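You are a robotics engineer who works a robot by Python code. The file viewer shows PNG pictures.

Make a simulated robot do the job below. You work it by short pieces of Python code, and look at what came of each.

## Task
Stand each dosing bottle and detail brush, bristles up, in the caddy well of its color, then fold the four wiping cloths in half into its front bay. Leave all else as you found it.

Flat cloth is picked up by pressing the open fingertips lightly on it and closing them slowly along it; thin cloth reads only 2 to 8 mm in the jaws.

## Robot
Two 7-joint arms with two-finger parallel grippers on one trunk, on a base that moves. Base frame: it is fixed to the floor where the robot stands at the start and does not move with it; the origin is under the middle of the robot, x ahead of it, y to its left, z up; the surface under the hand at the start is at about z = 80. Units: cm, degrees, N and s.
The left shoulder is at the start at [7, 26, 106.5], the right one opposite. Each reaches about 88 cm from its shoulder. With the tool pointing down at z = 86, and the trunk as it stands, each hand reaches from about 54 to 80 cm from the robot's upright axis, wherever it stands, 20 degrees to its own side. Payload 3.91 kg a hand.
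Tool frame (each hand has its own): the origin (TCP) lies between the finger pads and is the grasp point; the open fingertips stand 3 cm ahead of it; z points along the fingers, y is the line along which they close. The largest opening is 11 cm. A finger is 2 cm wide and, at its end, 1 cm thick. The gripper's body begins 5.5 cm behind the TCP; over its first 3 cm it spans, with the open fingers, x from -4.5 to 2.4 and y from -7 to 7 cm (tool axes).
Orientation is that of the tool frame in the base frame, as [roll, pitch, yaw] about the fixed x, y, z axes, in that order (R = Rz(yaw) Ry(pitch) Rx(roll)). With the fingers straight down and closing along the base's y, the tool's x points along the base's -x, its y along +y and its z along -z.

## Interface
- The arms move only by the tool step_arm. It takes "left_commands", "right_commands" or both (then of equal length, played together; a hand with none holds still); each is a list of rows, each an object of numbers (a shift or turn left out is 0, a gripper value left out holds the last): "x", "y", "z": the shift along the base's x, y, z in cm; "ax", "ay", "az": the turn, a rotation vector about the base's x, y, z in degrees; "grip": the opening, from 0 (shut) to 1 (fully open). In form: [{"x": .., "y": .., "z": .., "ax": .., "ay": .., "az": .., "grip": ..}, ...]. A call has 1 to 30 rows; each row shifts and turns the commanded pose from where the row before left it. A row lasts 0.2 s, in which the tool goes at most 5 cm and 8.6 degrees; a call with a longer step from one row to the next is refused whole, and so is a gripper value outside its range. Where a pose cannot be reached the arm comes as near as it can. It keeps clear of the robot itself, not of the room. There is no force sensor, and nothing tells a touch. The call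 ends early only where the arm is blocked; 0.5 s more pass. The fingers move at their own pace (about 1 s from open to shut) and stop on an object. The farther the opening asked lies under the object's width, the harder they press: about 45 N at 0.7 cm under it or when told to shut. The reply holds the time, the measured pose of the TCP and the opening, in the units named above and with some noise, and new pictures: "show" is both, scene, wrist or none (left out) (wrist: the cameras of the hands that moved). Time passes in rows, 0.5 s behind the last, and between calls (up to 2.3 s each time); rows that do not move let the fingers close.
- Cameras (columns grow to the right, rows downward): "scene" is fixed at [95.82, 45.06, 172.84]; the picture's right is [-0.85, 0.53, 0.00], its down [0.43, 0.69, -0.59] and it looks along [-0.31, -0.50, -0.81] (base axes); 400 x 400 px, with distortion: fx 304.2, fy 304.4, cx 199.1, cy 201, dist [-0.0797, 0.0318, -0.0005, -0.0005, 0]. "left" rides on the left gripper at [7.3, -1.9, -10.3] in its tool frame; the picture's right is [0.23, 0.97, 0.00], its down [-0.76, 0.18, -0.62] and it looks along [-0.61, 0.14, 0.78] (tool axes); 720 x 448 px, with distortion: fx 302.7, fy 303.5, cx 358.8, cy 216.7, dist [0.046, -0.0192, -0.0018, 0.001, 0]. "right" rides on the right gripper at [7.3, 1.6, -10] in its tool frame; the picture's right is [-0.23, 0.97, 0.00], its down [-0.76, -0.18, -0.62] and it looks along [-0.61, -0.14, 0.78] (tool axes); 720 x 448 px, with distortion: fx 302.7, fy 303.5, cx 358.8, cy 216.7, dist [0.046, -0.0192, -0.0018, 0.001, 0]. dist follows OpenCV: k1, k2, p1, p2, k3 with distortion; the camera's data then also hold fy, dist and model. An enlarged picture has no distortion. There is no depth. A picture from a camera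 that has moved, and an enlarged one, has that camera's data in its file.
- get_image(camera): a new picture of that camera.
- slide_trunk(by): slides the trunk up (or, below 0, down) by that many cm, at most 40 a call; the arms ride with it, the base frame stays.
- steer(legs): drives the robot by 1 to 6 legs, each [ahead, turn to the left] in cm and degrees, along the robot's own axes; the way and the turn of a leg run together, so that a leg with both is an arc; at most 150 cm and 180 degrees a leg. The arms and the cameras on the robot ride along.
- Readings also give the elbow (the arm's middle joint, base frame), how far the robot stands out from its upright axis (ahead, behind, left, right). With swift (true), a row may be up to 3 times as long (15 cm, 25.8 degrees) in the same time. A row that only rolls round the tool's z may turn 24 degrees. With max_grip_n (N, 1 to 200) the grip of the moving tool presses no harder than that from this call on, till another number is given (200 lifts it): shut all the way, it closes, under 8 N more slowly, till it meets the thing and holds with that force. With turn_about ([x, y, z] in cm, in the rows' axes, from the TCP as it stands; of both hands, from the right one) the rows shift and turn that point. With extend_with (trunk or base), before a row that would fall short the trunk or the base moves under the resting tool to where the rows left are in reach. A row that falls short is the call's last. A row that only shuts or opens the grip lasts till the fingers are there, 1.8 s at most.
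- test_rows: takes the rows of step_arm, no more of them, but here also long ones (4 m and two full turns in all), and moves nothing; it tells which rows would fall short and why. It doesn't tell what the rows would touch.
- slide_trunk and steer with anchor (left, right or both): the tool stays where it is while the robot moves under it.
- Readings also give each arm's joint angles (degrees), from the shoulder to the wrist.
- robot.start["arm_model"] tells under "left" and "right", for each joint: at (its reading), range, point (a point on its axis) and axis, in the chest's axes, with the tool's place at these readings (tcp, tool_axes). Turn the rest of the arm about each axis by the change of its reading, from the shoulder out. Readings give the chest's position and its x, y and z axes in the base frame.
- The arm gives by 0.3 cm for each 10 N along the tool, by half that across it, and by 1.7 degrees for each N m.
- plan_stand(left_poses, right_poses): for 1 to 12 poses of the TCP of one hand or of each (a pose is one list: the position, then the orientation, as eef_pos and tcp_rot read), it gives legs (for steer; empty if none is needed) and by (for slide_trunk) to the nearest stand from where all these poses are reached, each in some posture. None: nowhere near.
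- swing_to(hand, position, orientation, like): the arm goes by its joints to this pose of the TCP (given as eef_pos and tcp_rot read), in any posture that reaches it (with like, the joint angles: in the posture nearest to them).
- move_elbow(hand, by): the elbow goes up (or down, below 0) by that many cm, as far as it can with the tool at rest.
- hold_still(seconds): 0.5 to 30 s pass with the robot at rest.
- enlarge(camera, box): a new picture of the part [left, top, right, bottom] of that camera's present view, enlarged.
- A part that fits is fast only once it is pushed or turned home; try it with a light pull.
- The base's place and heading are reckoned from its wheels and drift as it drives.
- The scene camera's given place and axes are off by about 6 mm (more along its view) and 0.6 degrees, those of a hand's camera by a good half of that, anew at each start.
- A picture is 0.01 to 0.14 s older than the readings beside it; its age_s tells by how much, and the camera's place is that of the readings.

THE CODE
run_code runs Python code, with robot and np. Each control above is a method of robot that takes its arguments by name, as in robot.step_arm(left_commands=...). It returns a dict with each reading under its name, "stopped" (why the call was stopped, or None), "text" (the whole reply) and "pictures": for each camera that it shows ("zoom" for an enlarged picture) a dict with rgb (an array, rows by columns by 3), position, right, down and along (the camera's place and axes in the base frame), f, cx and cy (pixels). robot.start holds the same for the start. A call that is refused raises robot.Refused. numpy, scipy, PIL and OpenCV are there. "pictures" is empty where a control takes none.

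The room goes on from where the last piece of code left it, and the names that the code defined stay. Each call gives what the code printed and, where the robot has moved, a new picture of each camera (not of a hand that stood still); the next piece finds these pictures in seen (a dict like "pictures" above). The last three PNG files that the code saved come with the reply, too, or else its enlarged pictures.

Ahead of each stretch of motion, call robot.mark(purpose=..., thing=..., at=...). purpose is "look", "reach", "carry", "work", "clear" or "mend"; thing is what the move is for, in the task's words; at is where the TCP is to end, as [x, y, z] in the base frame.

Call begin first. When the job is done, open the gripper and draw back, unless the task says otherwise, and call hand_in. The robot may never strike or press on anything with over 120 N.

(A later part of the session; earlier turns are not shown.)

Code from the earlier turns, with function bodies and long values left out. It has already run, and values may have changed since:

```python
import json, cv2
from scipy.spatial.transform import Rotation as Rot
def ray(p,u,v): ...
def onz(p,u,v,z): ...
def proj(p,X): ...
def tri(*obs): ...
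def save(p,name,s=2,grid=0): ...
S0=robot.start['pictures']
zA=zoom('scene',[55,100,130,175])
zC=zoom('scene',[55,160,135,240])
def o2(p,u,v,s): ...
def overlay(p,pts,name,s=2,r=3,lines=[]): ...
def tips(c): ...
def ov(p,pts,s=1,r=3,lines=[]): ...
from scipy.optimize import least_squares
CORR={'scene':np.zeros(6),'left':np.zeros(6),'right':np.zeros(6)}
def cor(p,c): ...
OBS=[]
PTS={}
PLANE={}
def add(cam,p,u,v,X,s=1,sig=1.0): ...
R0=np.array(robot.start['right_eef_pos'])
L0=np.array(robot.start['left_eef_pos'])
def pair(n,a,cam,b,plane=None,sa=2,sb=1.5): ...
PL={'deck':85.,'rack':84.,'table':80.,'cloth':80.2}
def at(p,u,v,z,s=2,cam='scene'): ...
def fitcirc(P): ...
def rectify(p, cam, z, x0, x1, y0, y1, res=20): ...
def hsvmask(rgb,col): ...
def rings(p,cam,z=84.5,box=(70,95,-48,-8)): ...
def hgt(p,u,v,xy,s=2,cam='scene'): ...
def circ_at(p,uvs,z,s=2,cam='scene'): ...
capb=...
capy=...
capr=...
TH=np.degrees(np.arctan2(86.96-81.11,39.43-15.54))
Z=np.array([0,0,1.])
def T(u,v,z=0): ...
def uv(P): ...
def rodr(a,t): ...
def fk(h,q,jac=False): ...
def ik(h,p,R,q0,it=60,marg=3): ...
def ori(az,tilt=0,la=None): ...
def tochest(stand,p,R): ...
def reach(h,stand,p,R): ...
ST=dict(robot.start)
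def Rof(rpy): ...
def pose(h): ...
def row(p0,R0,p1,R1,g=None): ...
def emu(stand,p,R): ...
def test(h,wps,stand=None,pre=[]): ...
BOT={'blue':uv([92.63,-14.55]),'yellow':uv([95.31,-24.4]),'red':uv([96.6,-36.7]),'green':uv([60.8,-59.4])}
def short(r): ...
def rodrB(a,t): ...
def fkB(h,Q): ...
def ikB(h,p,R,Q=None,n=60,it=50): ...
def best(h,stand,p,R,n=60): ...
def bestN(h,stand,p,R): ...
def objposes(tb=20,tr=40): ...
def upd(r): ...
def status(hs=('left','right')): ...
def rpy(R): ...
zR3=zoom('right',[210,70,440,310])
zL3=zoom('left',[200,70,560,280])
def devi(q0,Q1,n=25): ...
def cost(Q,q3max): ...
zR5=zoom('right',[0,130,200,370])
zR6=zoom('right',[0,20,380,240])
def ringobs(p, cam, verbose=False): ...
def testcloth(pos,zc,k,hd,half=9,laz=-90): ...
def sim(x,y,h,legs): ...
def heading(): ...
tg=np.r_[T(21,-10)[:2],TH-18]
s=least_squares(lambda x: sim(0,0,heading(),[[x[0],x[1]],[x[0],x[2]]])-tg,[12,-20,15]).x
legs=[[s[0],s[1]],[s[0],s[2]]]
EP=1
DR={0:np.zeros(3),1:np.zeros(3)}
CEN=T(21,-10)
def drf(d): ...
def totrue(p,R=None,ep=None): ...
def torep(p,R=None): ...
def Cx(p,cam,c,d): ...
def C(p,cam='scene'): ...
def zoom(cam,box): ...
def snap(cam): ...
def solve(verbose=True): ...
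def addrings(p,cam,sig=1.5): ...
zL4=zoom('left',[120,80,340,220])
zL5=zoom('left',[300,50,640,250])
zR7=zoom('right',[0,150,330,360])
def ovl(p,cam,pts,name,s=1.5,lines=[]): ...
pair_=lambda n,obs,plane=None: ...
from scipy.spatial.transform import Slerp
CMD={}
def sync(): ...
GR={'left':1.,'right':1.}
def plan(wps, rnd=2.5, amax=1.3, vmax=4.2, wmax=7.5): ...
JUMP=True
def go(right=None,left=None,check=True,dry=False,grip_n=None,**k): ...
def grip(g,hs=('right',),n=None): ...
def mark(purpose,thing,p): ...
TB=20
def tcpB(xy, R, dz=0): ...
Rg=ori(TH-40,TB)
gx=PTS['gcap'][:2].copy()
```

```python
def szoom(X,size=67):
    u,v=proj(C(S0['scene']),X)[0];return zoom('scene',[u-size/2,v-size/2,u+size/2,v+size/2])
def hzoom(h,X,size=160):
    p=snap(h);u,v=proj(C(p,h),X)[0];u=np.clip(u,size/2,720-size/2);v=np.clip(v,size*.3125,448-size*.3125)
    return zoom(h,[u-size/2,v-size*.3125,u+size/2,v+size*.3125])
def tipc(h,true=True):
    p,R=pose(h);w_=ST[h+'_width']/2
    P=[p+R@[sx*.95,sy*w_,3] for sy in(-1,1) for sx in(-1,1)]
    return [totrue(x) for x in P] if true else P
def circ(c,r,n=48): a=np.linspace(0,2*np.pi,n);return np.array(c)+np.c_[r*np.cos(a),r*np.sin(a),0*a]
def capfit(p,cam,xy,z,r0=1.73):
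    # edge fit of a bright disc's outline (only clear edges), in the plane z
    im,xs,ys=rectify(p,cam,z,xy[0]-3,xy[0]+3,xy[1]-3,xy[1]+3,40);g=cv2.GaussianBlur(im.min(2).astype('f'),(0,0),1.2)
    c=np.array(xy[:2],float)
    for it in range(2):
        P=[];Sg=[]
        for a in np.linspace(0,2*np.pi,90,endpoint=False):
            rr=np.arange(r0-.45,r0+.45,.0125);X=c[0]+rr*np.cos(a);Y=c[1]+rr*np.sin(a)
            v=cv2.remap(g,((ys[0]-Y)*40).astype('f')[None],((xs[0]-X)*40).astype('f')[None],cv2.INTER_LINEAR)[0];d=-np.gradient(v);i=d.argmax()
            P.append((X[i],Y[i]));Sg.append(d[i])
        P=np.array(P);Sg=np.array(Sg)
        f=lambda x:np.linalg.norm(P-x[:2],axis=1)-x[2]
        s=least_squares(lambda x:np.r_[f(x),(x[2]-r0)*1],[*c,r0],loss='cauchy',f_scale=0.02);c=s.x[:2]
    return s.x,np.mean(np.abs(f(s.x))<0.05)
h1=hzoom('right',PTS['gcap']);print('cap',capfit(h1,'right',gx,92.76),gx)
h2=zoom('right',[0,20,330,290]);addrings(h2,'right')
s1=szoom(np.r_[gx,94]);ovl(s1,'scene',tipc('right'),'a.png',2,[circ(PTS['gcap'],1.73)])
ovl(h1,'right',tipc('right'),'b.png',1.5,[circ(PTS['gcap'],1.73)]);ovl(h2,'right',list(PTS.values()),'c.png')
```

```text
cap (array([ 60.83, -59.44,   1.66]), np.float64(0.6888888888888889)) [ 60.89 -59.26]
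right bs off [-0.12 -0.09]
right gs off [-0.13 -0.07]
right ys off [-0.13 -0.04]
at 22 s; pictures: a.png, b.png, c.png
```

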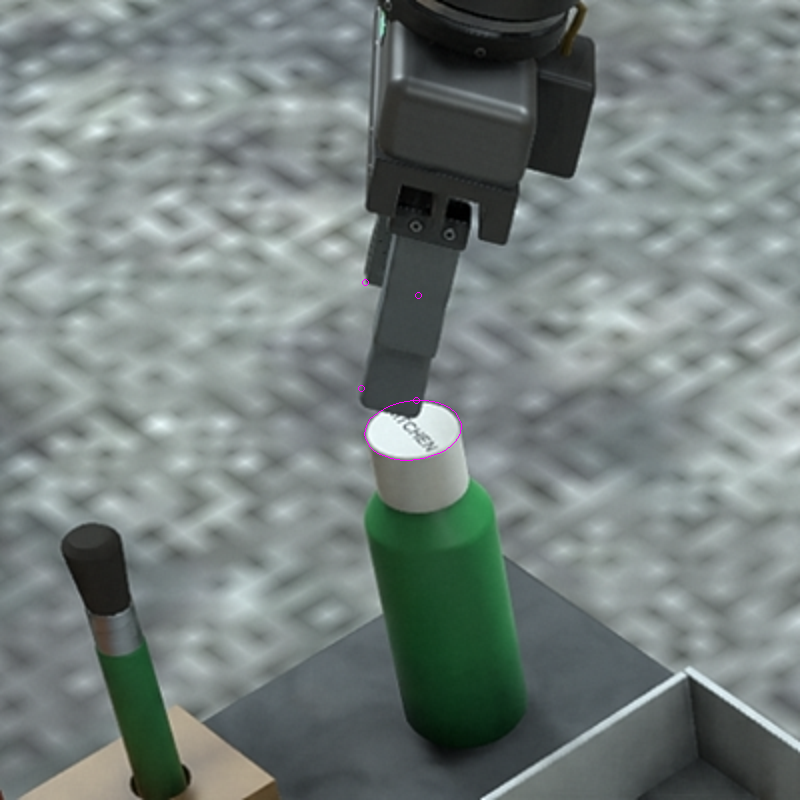

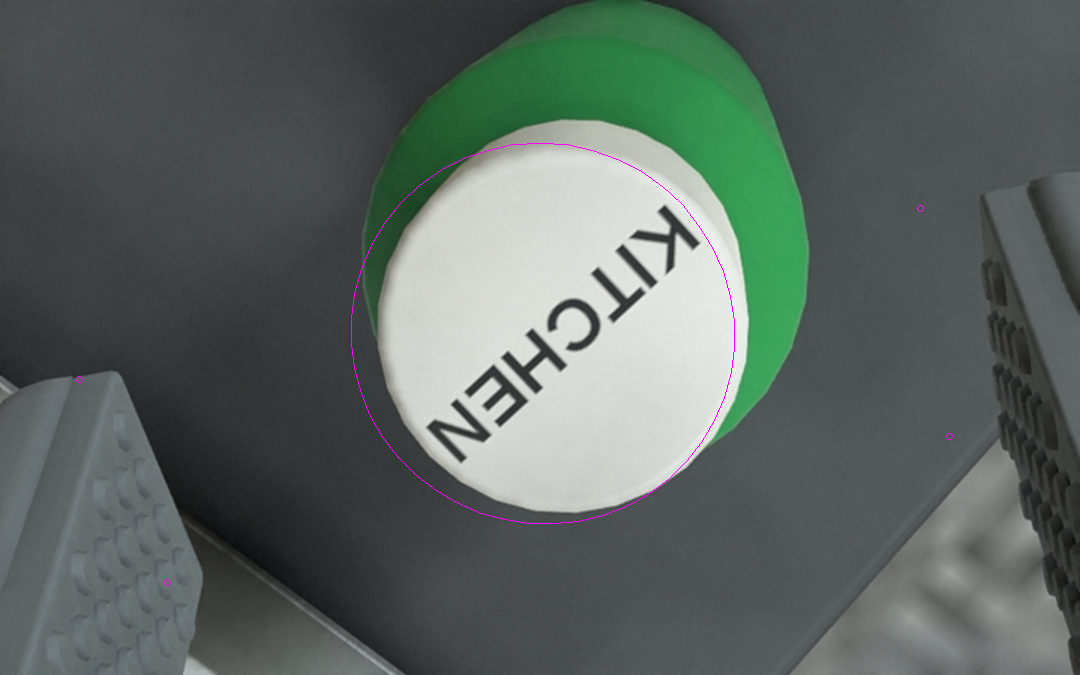

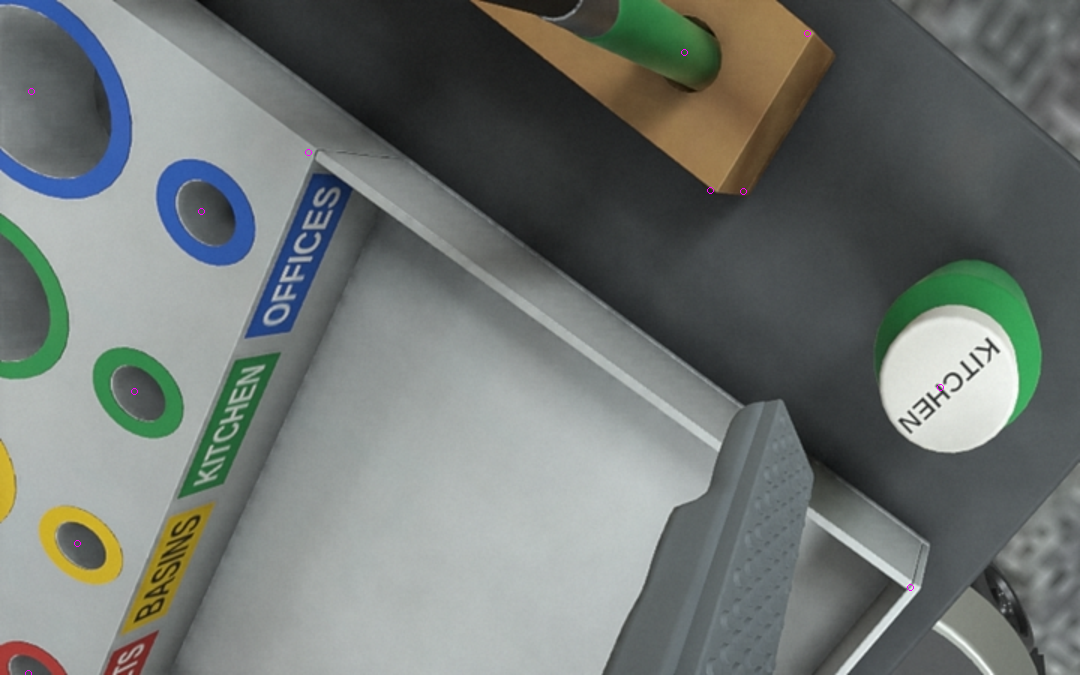

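```python
MOUNT={}
def Mof(p): return np.stack([p['right'],p['down'],p['along']],1)
for h in('left','right'):
    p=S0[h];R=Rof(robot.start[h+'_tcp_rot']);MOUNT[h]=(R.T@(p['position']-robot.start[h+'_eef_pos']),R.T@Mof(p));print(h,MOUNT[h])
def toolof(p,h):
    R=Mof(p)@MOUNT[h][1].T;U_,_,Vt=np.linalg.svd(R);R=U_@Vt;return p['position']-R@MOUNT[h][0],R
r=robot.get_image(camera='right');print(r.keys(),r['text'])
for p in(seen['right'] if 'right' in seen else h1,h1,h2,snap('right'),snap('right'),snap('right')):
    a,R=toolof(p,'right');print(a-CMD['right'][0],Rot.from_matrix(R@CMD['right'][1].T).as_rotvec(degrees=True))
r=robot.test_rows(right_commands=[dict(x=0)]);print(r.keys())
```

```text
left (array([  7.29,  -1.75, -10.26]), array([[ 0.23, -0.76, -0.61],
       [ 0.97,  0.18,  0.14],
       [-0.  , -0.62,  0.78]]))
right (array([  7.36,   1.47, -10.02]), array([[-0.23, -0.76, -0.61],
       [ 0.97, -0.18, -0.14],
       [-0.  , -0.62,  0.78]]))
dict_keys(['stopped', 'text', 'taken', 'pictures']) taken
[-0.29 -0.34 -0.14] [-0.05 -0.06 -0.14]
[-0.29 -0.34 -0.14] [-0.05 -0.06 -0.14]
[-0.29 -0.34 -0.14] [-0.05 -0.06 -0.14]
[-0.29 -0.34 -0.14] [-0.05 -0.06 -0.14]
[-0.29 -0.34 -0.14] [-0.05 -0.06 -0.14]
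[-0.29 -0.34 -0.14] [-0.05 -0.06 -0.14]
dict_keys(['stopped', 'text', 'every row is in reach', 'pictures'])
at 22 s; pictures: scene
```

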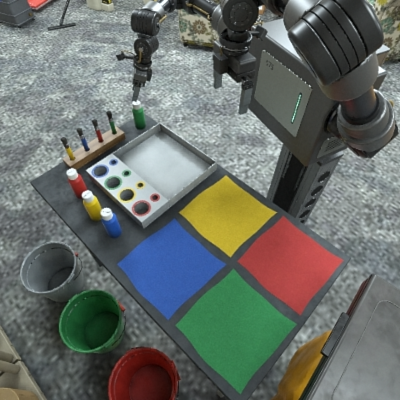

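```python
for h,p,P_,rp in[('right',S0['right'],uv(R0),robot.start['right_tcp_rot']),('right',zR3,[39.36,-52.56,121.03],[-180,-.1,-180]),('right',zR5,[32.44,-78.03,111.45],[179.9,-30.2,-40]),('right',zR7,[48.01,-89.79,111.43],[179.8,-29.9,-43.7]),('right',h1,uv(ST['right_eef_pos']),ST['right_tcp_rot']),('left',S0['left'],uv(L0),robot.start['left_tcp_rot']),('left',zL3,[31.17,-6.16,127.76],[180,0,-179.9]),('left',zL4,[51.48,-18.02,127.77],[180,-.1,176.3])]:
    R=Rof(rp);print(h,R.T@(p['position']-T(*P_)),Rot.from_matrix(R.T@Mof(p)@MOUNT[h][1].T).as_rotvec(degrees=True))
cpos=np.array(ST['chest position']);M=np.array(ST['chest axes']).T
pf,Rf=fk('right',ST['right_joint angles']);print(cpos+M@pf-CMD['right'][0],pose('right')[0]-CMD['right'][0])
```

```text
right [  7.36   1.47 -10.02] [ 0.  0. -0.]
right [  7.39   1.44 -10.01] [-0.01 -0.07 -0.  ]
right [ 7.37  1.71 -9.93] [0.   0.03 0.05]
right [ 7.38  1.72 -9.93] [0.01 0.1  0.04]
right [ 7.31  1.77 -9.93] [0.07 0.07 0.01]
left [  7.29  -1.75 -10.26] [0. 0. 0.]
left [  7.28  -1.75 -10.25] [-0.03  0.02 -0.01]
left [  7.28  -1.74 -10.26] [ 0.03 -0.01  0.03]
[-0.19 -0.04 -0.04] [-0.17 -0.08 -0.03]
at 22 s; pictures: none, as the robot has not moved
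```

```python
def csync(h):
    p=snap(h);CMD[h]=toolof(p,h);return p
def tipc(h):
    p,R=toolof(snap(h),h);w_=ST[h+'_width']/2
    return [totrue(p+R@[sx*.95,sy*w_,3]) for sy in(-1,1) for sx in(-1,1)]
px=proj(C(h1,'right'),[60.83,-59.44,92.76])[0];add('right',h1,*px,'gcap',1,3)
for n,u,v in[('dc',316,150),('rk1',719,192),('rk2',814,32),('rkb',751,195),('cc',920,590)]: add('right',h2,u,v,n,1.5,2)
solve()
csync('right');print(proj(C(h1,'right'),tipc('right'))*1.5)
gx=capfit(h1,'right',gx,PTS['gcap'][2],1.68)[0][:2];print(gx,PTS['gcap'])
go(right=[(tcpB(gx,Rg,2.5),Rg),(tcpB(gx,Rg),Rg,None,2)])
grip(0,n=20)
s1=szoom(np.r_[gx,89]);save(s1,'a.png')
```

```text
cost 32.5 {'scene': array([ 0.23,  0.61,  0.55, -0.79,  0.31,  0.34]), 'left': array([-0.17,  0.  , -0.08,  0.23,  0.32, -0.36]), 'right': array([ 0.07, -0.67, -0.16,  0.04, -0.32, -0.25])} {'deck': 84.38, 'rack': 83.42, 'table': 79.87, 'cloth': 80.05} drift {0: array([0., 0., 0.]), 1: array([ 0.37, -0.27, -0.22])}
right rk1 [ 1.22 -3.27]
[[208.   570.77]
 [124.01 368.19]
 [988.84 425.58]
 [963.61 198.19]]
[ 60.93 -59.35] [ 60.92 -59.34  92.69]
right 4 rows -> [ 44.74 -71.44  93.87] err [0.16 0.28 0.15] [-0.08  0.04 -0.11] w 6.07 q [ 112.   80. -126.  123.  -66.  -22.  -28.]
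right width 3.27 err [0.11 0.22 0.19]
at 26 s; pictures: scene, right, a.png
```

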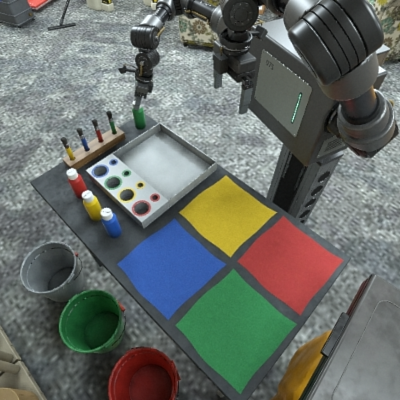

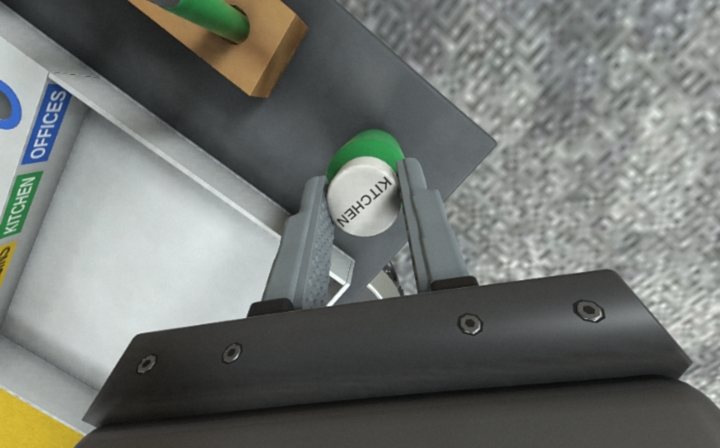

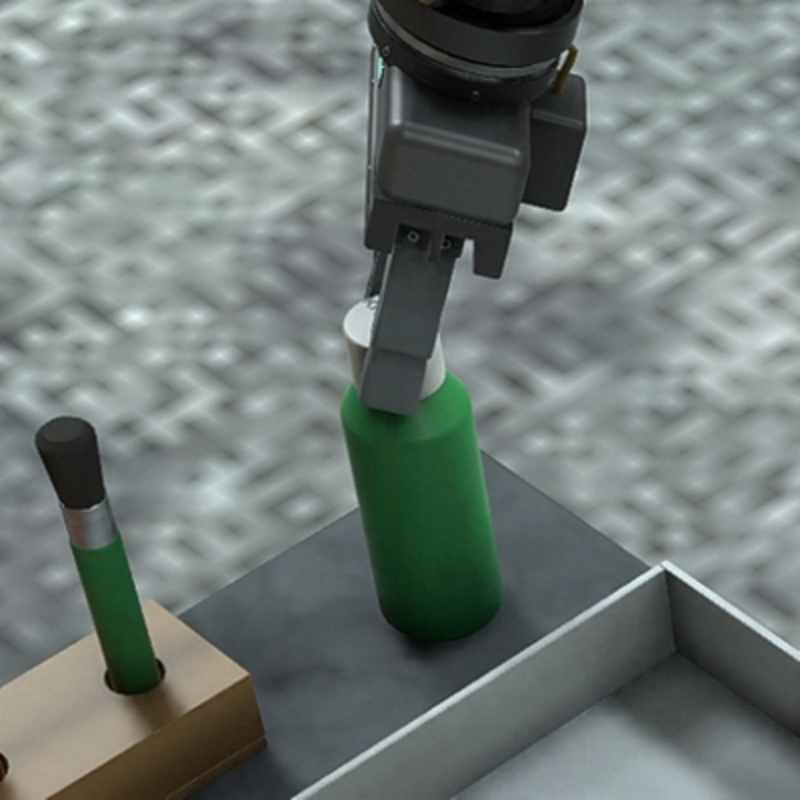

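```python
def tooltrue(h):
    p=csync(h);return totrue(*CMD[h])
def bottle_lines(base,ax=Z): return [circ(base,2.38),circ(base+ax*8.75,2.38),circ(base+ax*12.8,1.68)]
def hold_bottle(xy):
    tp,tR=tooltrue('right');h=hzoom('right',np.r_[xy,92.7]);c_,q=capfit(h,'right',xy,92.7,1.68)
    print('cap after closing',c_,q,'moved',c_[:2]-xy,'in tool',tR.T@(np.r_[c_[:2],92.7]-tp))
    return tR.T@(np.r_[c_[:2],PL['table']]-tp),tR.T@Z
HB,HA=hold_bottle(gx)
def tcpfor(base,R): return np.array(base)-R@HB
def turnz(R,az):  # same lean, new azimuth
    return rodr(Z,np.radians(az-np.degrees(np.arctan2(R[1,0],R[0,0]))))@R
def look_well(n,lines):
    tp,tR=tooltrue('right');base=tp+tR@HB;ax=tR@HA
    print('base-well',uv(base-PTS[n]),'axis',ax)
    s=szoom(PTS[n]+[0,0,3]);ovl(s,'scene',[],'a.png',2,lines(base,ax)+[circ(PTS[n],3.28 if n[1]=='b' else 1.72)])
    h=hzoom('right',PTS[n],300);ovl(h,'right',[PTS[k] for k in PTS],'b.png',1.5,lines(base,ax)+[circ(PTS[n],3.28 if n[1]=='b' else 1.72)])
    for k,(px,ce,r_) in ringobs(h,'right').items(): print(k,'off',uv(ce-PTS[k][:2]))
    return s,h
tp,tR=totrue(*CMD['right']);Rw=turnz(tR,TH-5);wl=PTS['gb']
mark('carry','green dosing bottle',tcpfor([*wl[:2],80.4],Rw))
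go(right=[(tp+[0,0,7.5],tR),(tcpfor([*wl[:2],87.2],Rw),Rw),(tcpfor([*wl[:2],85.3],Rw),Rw)])
s,h=look_well('gb',bottle_lines)
```

```text
cap after closing [ 60.87 -59.43   1.7 ] 0.4777777777777778 moved [-0.07 -0.08] in tool [0.27 0.09 1.29]
right 14 rows -> [ 74.66 -50.38  99.32] err [0.19 0.29 0.07] [ 0.09 -0.1  -0.05] w 3.26 q [ 104.   29. -114.   92.  -60.   -4.  -39.]
base-well [0.12 0.02 1.05] axis [-0. -0.  1.]
bs off [ 0.05 -0.09]
bb off [ 0.04 -0.05]
at 29 s; pictures: scene, right, a.png, b.png
```

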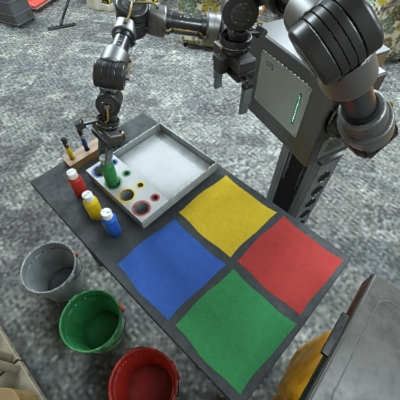

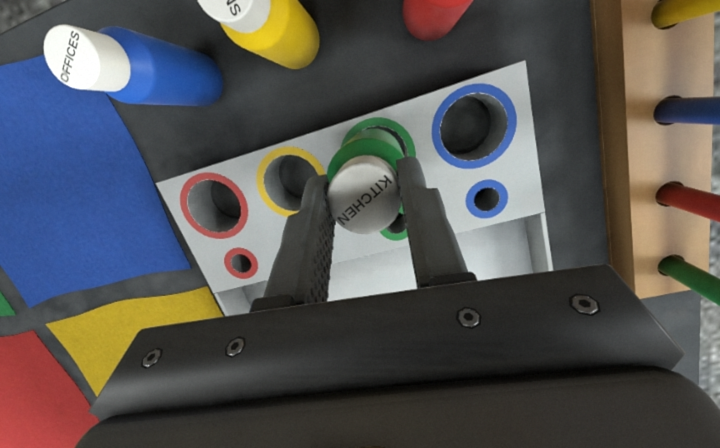

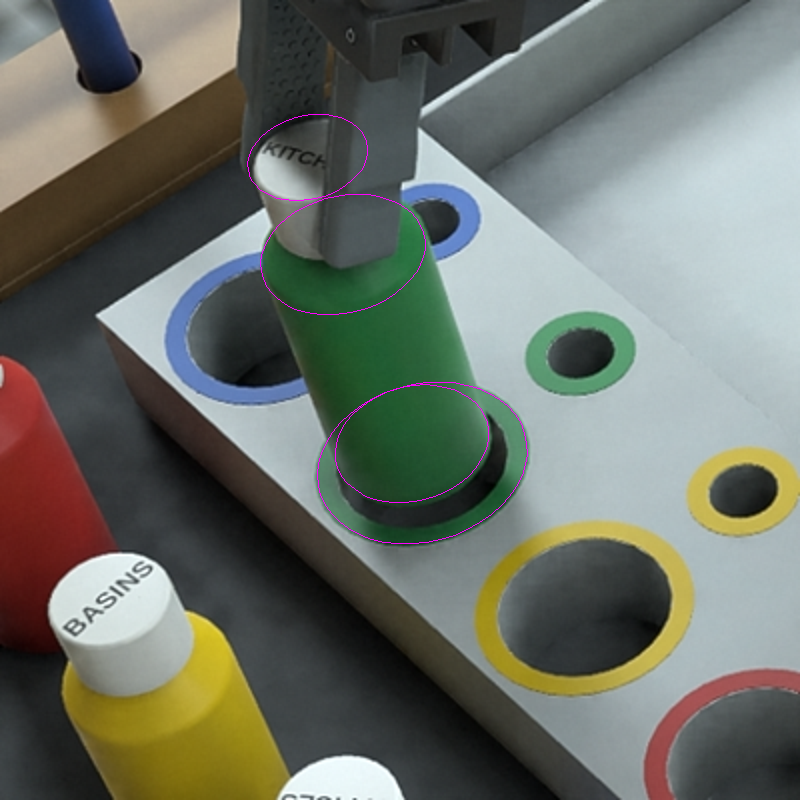

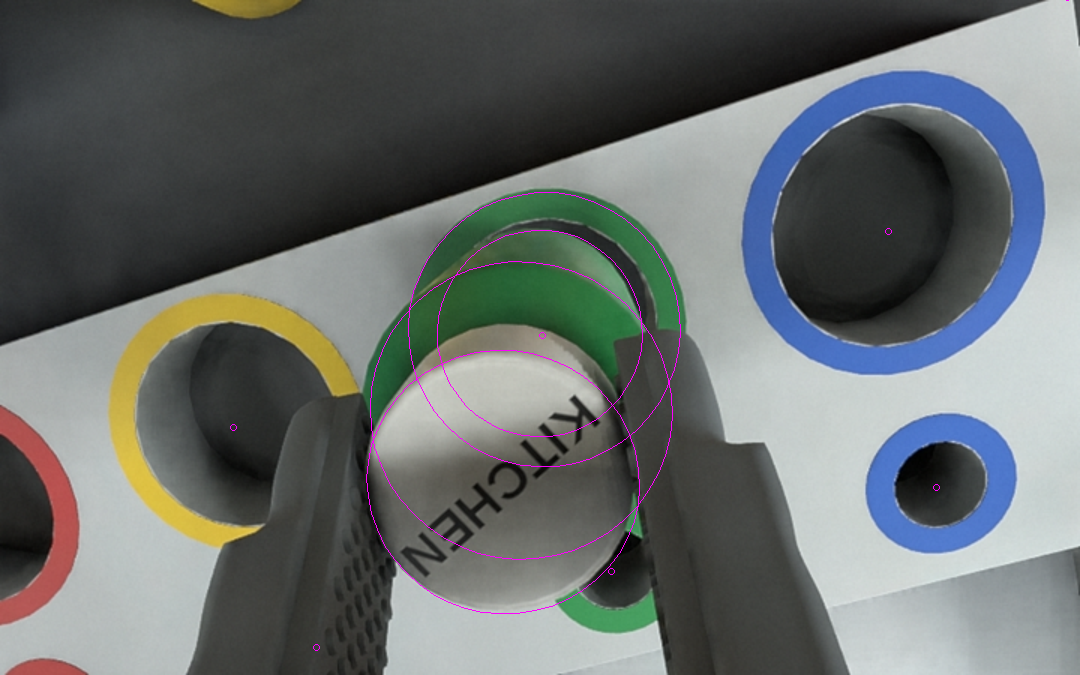

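```python
pts=[(900,117),(935,150),(952,200),(945,250),(915,295),(870,318),(830,321)]
for z in(79.9,80.2,80.5,80.8): 
    c_,r_=circ_at(h,pts,z,1.5,'right');print(z,c_-PTS['bb'][:2],r_)
hw=zoom('right',[160,60,560,310]);addrings(hw,'right')
hb=zoom('right',[20,0,220,125]);cb=capfit(hb,'right',T(*BOT['blue'])[:2],92.7,1.68);print('blue cap',cb)
for k,xy in[('blue',T(*BOT['blue'])[:2]),('yellow',T(*BOT['yellow'])[:2]),('red',T(*BOT['red'])[:2])]:
    cc=circ_at(zC,dict(blue=capb,yellow=capy,red=capr)[k],92.7);print(k,cc)
ovl(hb,'right',[],'a.png',1.5,[circ([*cb[0][:2],92.7],1.68)])
```

```text
79.9 [ 0.07 -0.08] 2.7068632508599935
80.2 [ 0.09 -0.01] 2.6809543142480643
80.5 [0.1  0.05] 2.6550453776331686
80.8 [0.12 0.12] 2.6291364410203637
right bs off [ 0.08 -0.07]
right bb off [ 0.06 -0.03]
right rs off [ 0.01 -0.12]
right rb off [ 0.01 -0.09]
blue cap (array([ 92.67, -14.27,   1.68]), np.float64(0.8555555555555555))
blue (array([ 92.61, -14.27]), np.float64(1.7237649808570825))
yellow (array([ 95.31, -24.1 ]), np.float64(1.7574272841804959))
red (array([ 96.63, -36.39]), np.float64(1.7878849822061147))
at 29 s; pictures: a.png
```

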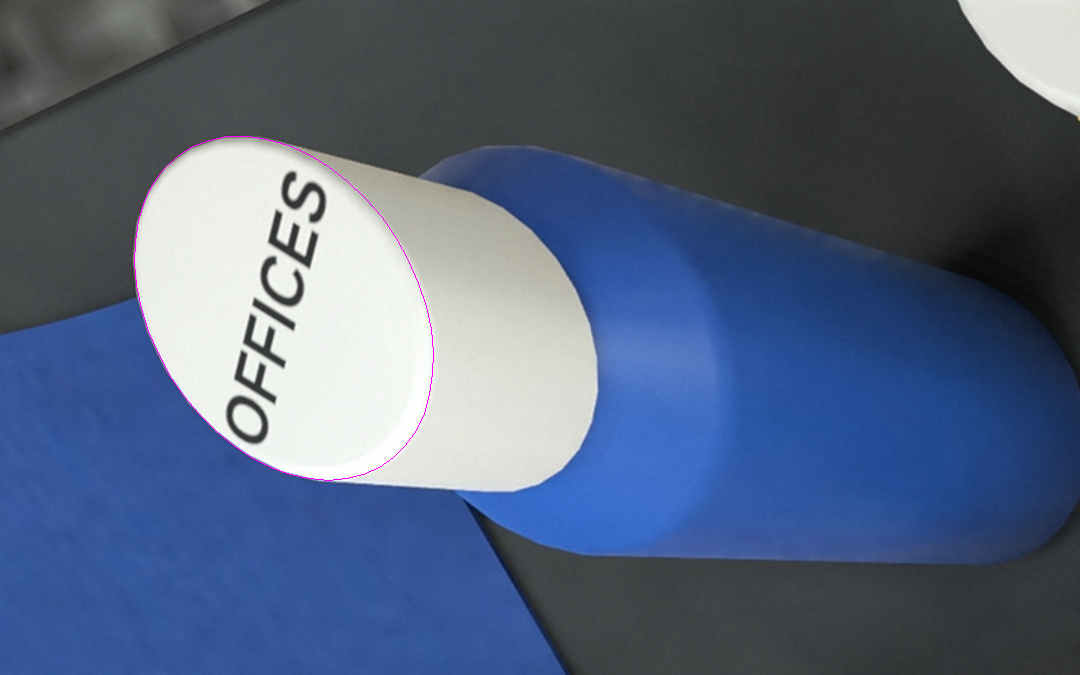

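```python
BXY={'blue':np.array([92.64,-14.27]),'yellow':np.array([95.34,-24.1]),'red':np.array([96.66,-36.4])}
FLOOR=80.28
def insert_bottle(n,off=(0,0)):
    tp,tR=totrue(*CMD['right']);wl=PTS[n][:2]+np.array(off)
    go(right=[(tcpfor([*wl,84.9],tR),tR,None,1.2),(tcpfor([*wl,83.5],tR),tR,None,1.2),(tcpfor([*wl,FLOOR+.03],tR),tR,None,2)],rnd=0.3)
    c0=CMD['right'];tp,tR=tooltrue('right');top=tp+tR@HB+tR@HA*(92.7-PL['table'])
    h=hzoom('right',top);c_,q=capfit(h,'right',top[:2],top[2],1.68);print('tool err',CMD['right'][0]-c0[0],'cap shift',c_[:2]-top[:2],'r',c_[2],q,'top',top)
    s=szoom(PTS[n]+[0,0,3]);ovl(s,'scene',[],'a.png',2,[circ(top,1.68)])
    return np.linalg.norm(c_[:2]-top[:2])<0.2 and np.linalg.norm(CMD['right'][0]-c0[0])<0.35
print(insert_bottle('gb',(0.04,-0.06)))
```

```text
right 5 rows -> [ 74.51 -50.52  94.32] err [0.08 0.21 0.06] [-0.05 -0.14  0.07] w 3.26 q [  99.   29. -115.   91.  -56.   -8.  -41.]
tool err [-0.04 -0.05  0.12] cap shift [0.01 0.08] r 1.6444041174217277 0.3333333333333333 top [ 84.97 -31.59  93.26]
True
at 30 s; pictures: scene, right, a.png
```

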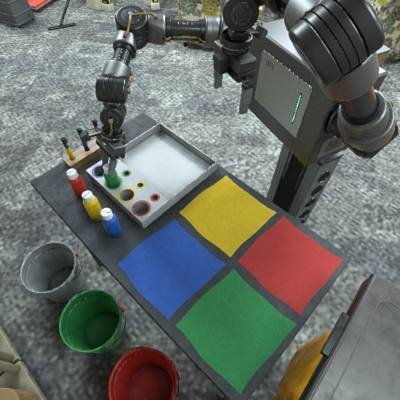

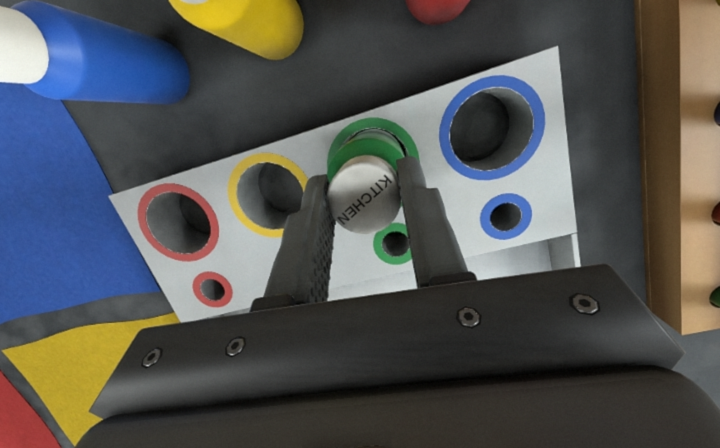

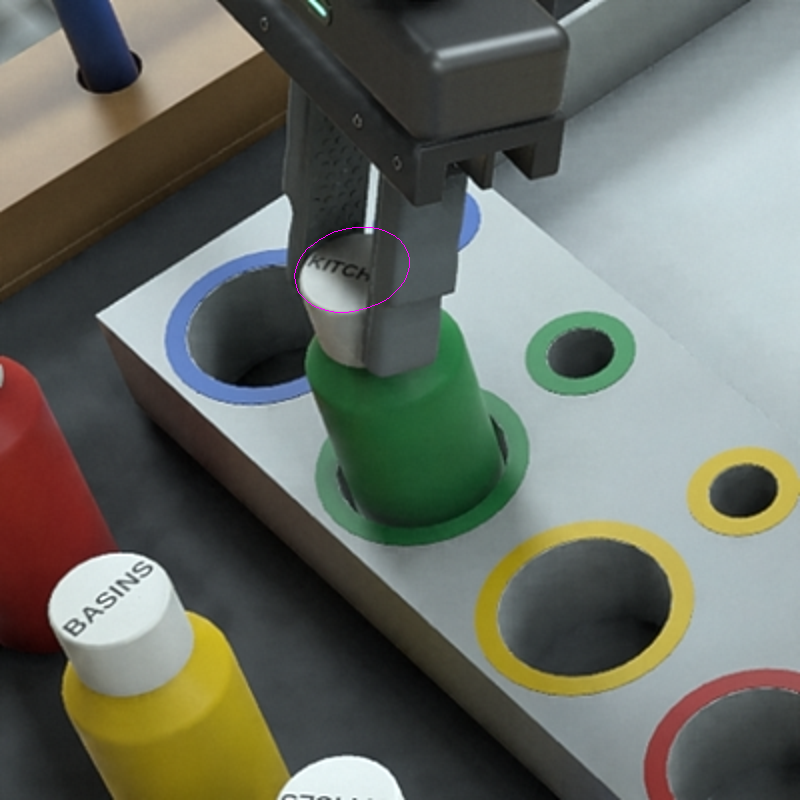

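```python
def next_bottle(prev,c,via=[],az=-8):
    global HB,HA
    tp,tR=totrue(*CMD['right']);mark('clear',prev+' dosing bottle',tp+[0,0,4]);grip(0.55)
    Rg=ori(TH+az,TB);xy=BXY[c];mark('reach',c+' dosing bottle',tcpB(xy,Rg))
    if go(right=[(tp+[0,0,5],tR),(tcpB(xy,Rg,5),Rg),(tcpB(xy,Rg,3),Rg),(tcpB(xy,Rg,-.1),Rg,None,2)]) is None: return
    csync('right');hh=hzoom('right',np.r_[xy,92.7]);c_,q=capfit(hh,'right',xy,92.7,1.68);tp,tR=totrue(*CMD['right'])
    it=tR.T@(np.r_[c_[:2],92.7]-tp);print('before closing: cap in tool',it,c_,q)
    if abs(it[1])>0.35: print('off centre');return
    grip(0,n=20);HB,HA=hold_bottle(c_[:2]);tp,tR=totrue(*CMD['right']);n=c[0]+'b';wl=PTS[n][:2]+[.04,-.06];Rw=turnz(tR,TH-5)
    if not 3<ST['right_width']<3.5: print('bad grip');return
    mark('carry',c+' dosing bottle',tcpfor([*wl,FLOOR],Rw))
    go(right=[(tp+[0,0,6.8],tR)]+[(tcpfor(T(*x,86.7),Rw),Rw) for x in via]+[(tcpfor([*wl,86.7],Rw),Rw),(tcpfor([*wl,85.2],Rw),Rw)],rnd=2)
    return look_well(n,bottle_lines)
next_bottle('green','yellow');
```

```text
right width 6.06 err [ 0.13  0.26 -0.18]
right 9 rows -> [ 86.44 -45.7   93.47] err [ 0.21  0.34 -0.15] [-0.43  0.46  0.29] w 6.06 q [  94.    6. -117.   51.  -56.    7.  -49.]
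before closing: cap in tool [0.34 0.16 1.04] [ 95.39 -24.22   1.68] 0.7222222222222222
right width 3.3 err [ 0.07  0.21 -0.13]
cap after closing [ 95.35 -24.15   1.69] 0.5222222222222223 moved [-0.04  0.06] in tool [0.38 0.03 1.04]
right 8 rows -> [ 74.62 -42.26  98.73] err [ 0.14  0.32 -0.15] [ 0.15 -0.22 -0.34] w 3.28 q [ 103.   20. -111.   96.  -64.   -7.  -28.]
base-well [ 0.12 -0.02  0.75] axis [-0.01 -0.    1.  ]
gs off [ 0.03 -0.08]
at 38 s; pictures: scene, right, a.png, b.png
```

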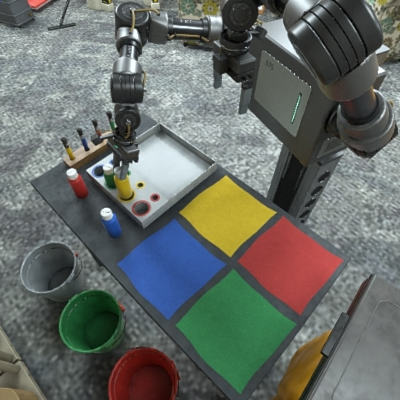

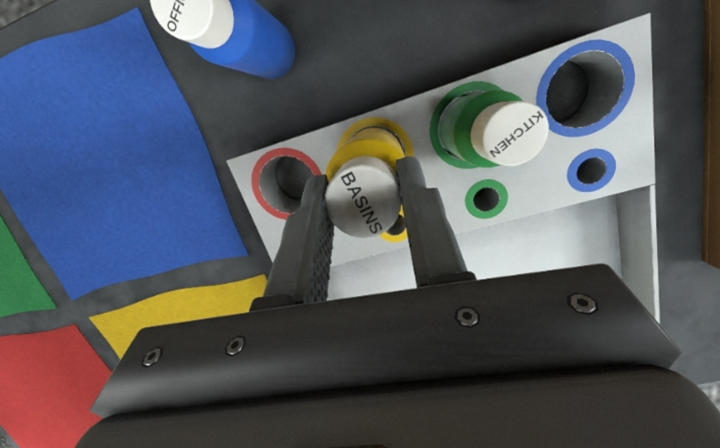

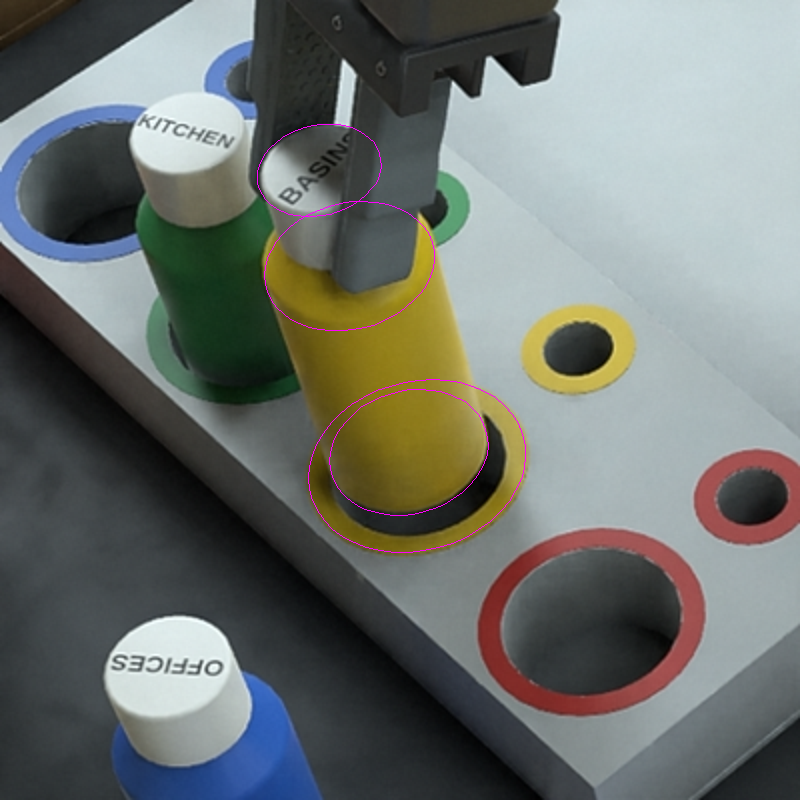

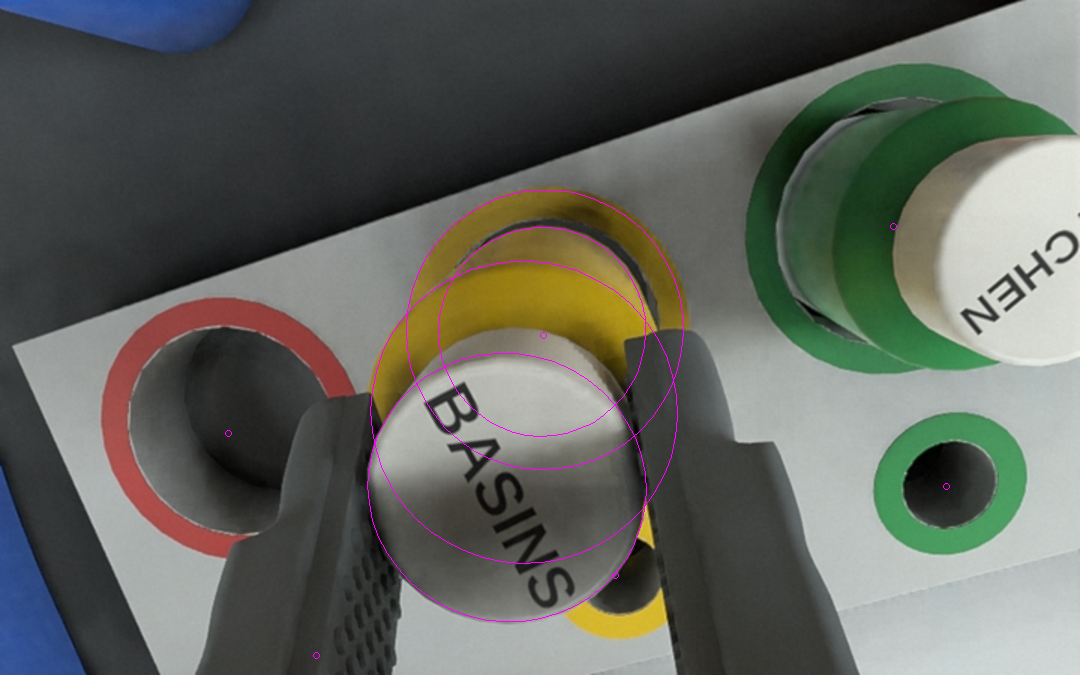

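```python
FLOOR=80.22
if insert_bottle('yb',(0.04,-0.06)):
    next_bottle('yellow','red',via=[(82.8,-46),(81,-39.2),(78,-35.2)],az=-12)
```

```text
right 5 rows -> [ 74.5  -42.33  93.91] err [ 0.13  0.26 -0.02] [-0.04  0.08  0.04] w 3.28 q [  98.   20. -112.   94.  -60.  -12.  -30.]
tool err [ 0.02 -0.02  0.07] cap shift [ 0.04 -0.05] r 1.6995421517784248 0.36666666666666664 top [ 83.04 -23.6   93.16]
right width 6.08 err [ 0.13  0.29 -0.08]
right 11 rows -> [ 84.72 -57.96  93.48] err [ 0.13  0.28 -0.14] [-0.29  0.19  0.32] w 6.08 q [  94.   16. -119.   48.  -53.   11.  -56.]
before closing: cap in tool [0.4  0.1  1.07] [ 96.69 -36.5    1.68] 0.6666666666666666
right width 3.28 err [ 0.08  0.25 -0.05]
cap after closing [ 96.69 -36.43   1.68] 0.5555555555555556 moved [-0.    0.07] in tool [0.42 0.03 1.12]
right 12 rows -> [ 74.54 -34.02  98.84] err [ 0.15  0.33 -0.1 ] [-0.1   0.44 -0.19] w 3.28 q [ 102.   11. -107.   95.  -68.   -8.  -18.]
base-well [-0.02 -0.04  0.84] axis [0.01 0.   1.  ]
ys off [ 0.05 -0.12]
at 47 s; pictures: scene, right, a.png, b.png
```

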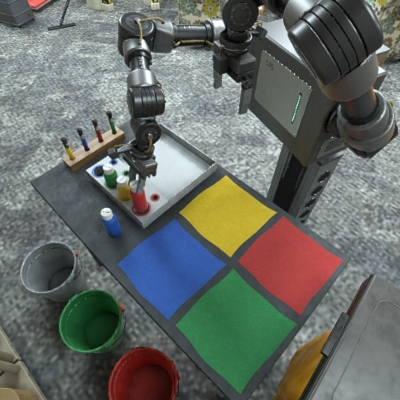

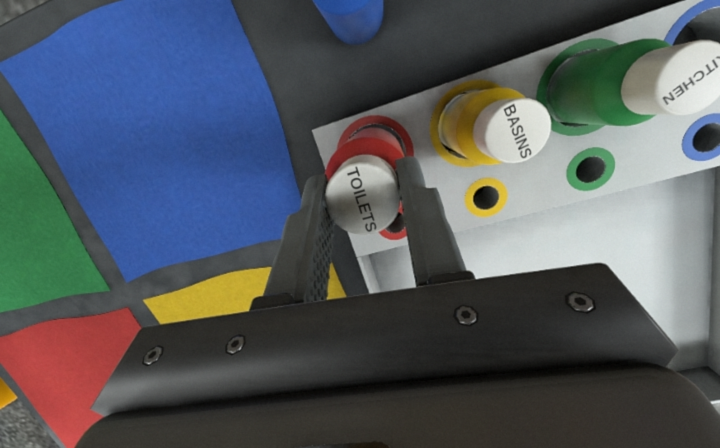

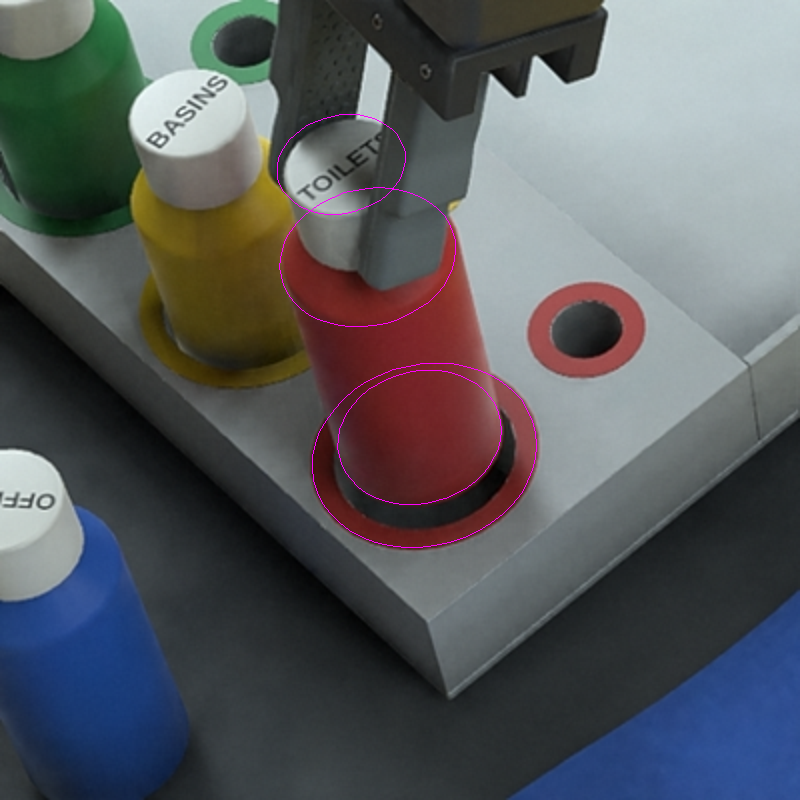

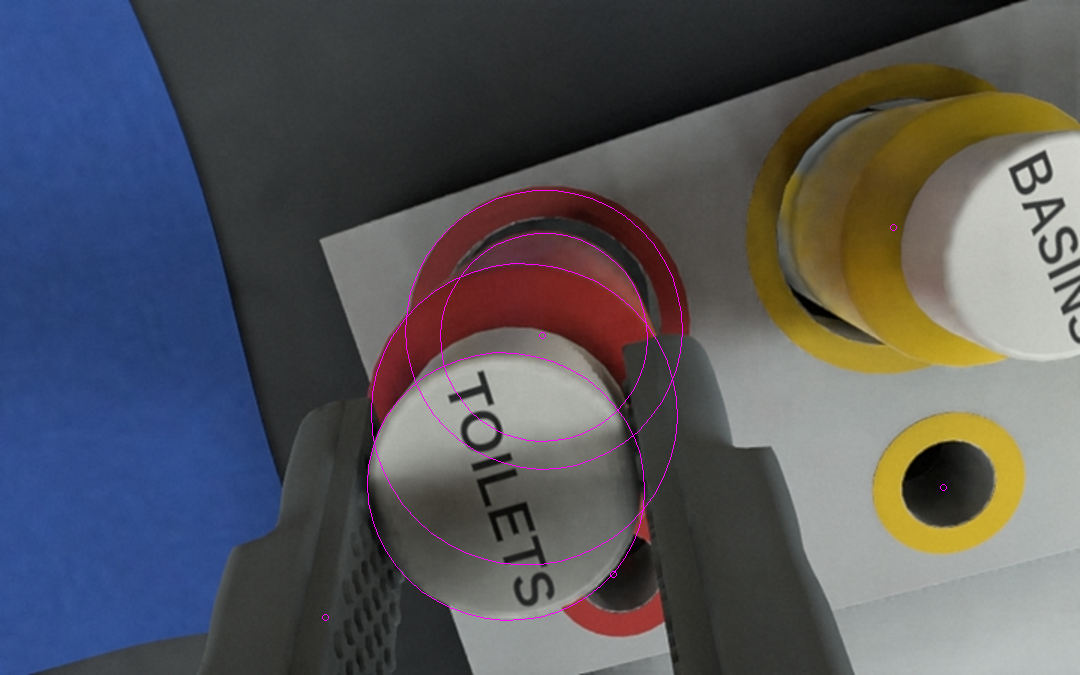

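```python
if insert_bottle('rb',(0.07,-0.08)):
    next_bottle('red','blue',via=[(83.2,-49),(81.3,-56.8)],az=-5)
```

```text
right 5 rows -> [ 74.62 -34.09  94.02] err [0.12 0.29 0.03] [ 0.02 -0.12  0.06] w 3.28 q [  97.   10. -110.   93.  -64.  -12.  -20.]
tool err [-0.    0.    0.16] cap shift [ 0.18 -0.13] r 1.7335220850698132 0.43333333333333335 top [ 81.23 -15.57  93.24]
at 49 s; pictures: scene, right, a.png
```

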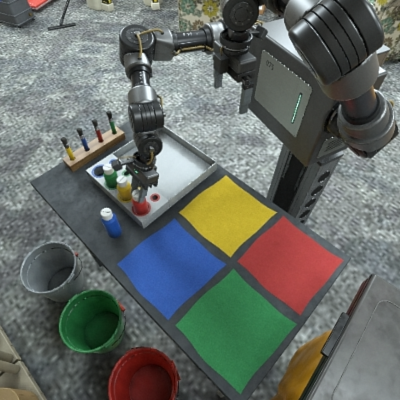

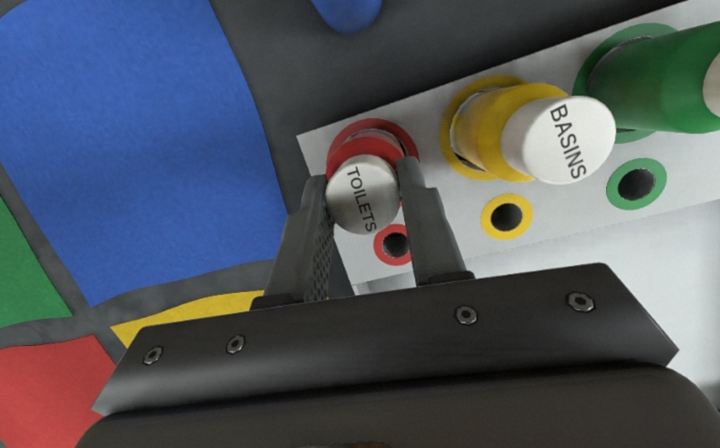

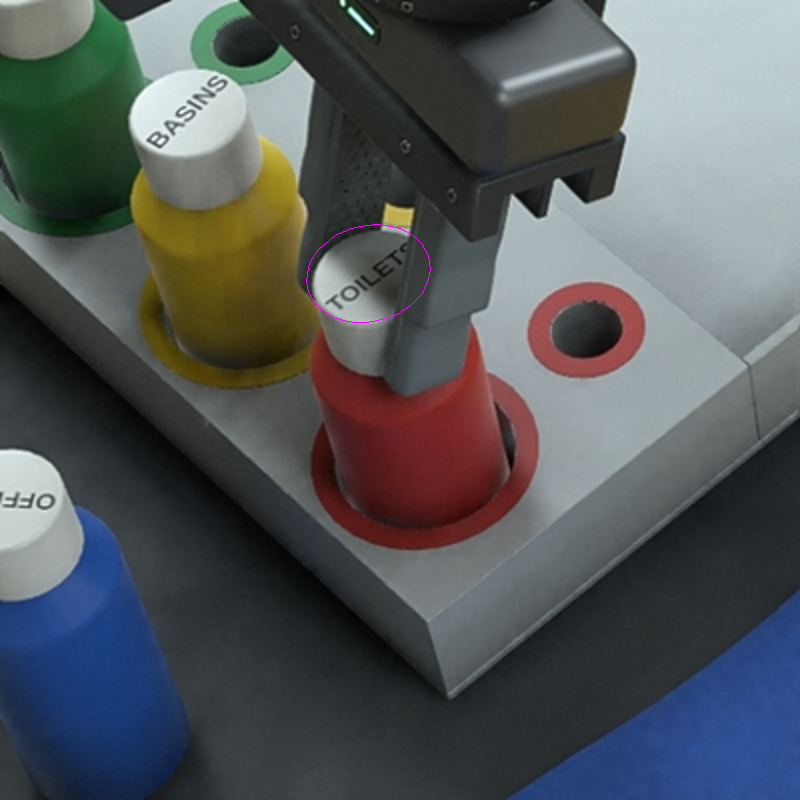

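```python
next_bottle('red','blue',via=[(83.2,-49),(81.3,-56.8)],az=-5);
```

```text
right width 6.08 err [ 0.06  0.32 -0.28]
right 9 rows -> [ 86.07 -35.62  93.29] err [ 0.14  0.25 -0.33] [-0.   -0.    0.22] w 6.08 q [  93.   -1. -114.   55.  -58.    2.  -43.]
before closing: cap in tool [0.46 0.1  0.93] [ 92.68 -14.4    1.67] 0.7333333333333333
right width 3.32 err [ 0.12  0.29 -0.  ]
cap after closing [ 92.65 -14.34   1.68] 0.4666666666666667 moved [-0.03  0.06] in tool [0.4  0.01 1.02]
right 12 rows -> [ 74.52 -58.65  98.66] err [ 0.05  0.34 -0.19] [ 0.19  0.07 -0.1 ] w 0.0 q [ 104.   35. -116.   85.  -57.    0.  -52.]
base-well [-0.    0.07  0.67] axis [-0. -0.  1.]
at 57 s; pictures: scene, right, a.png, b.png
```

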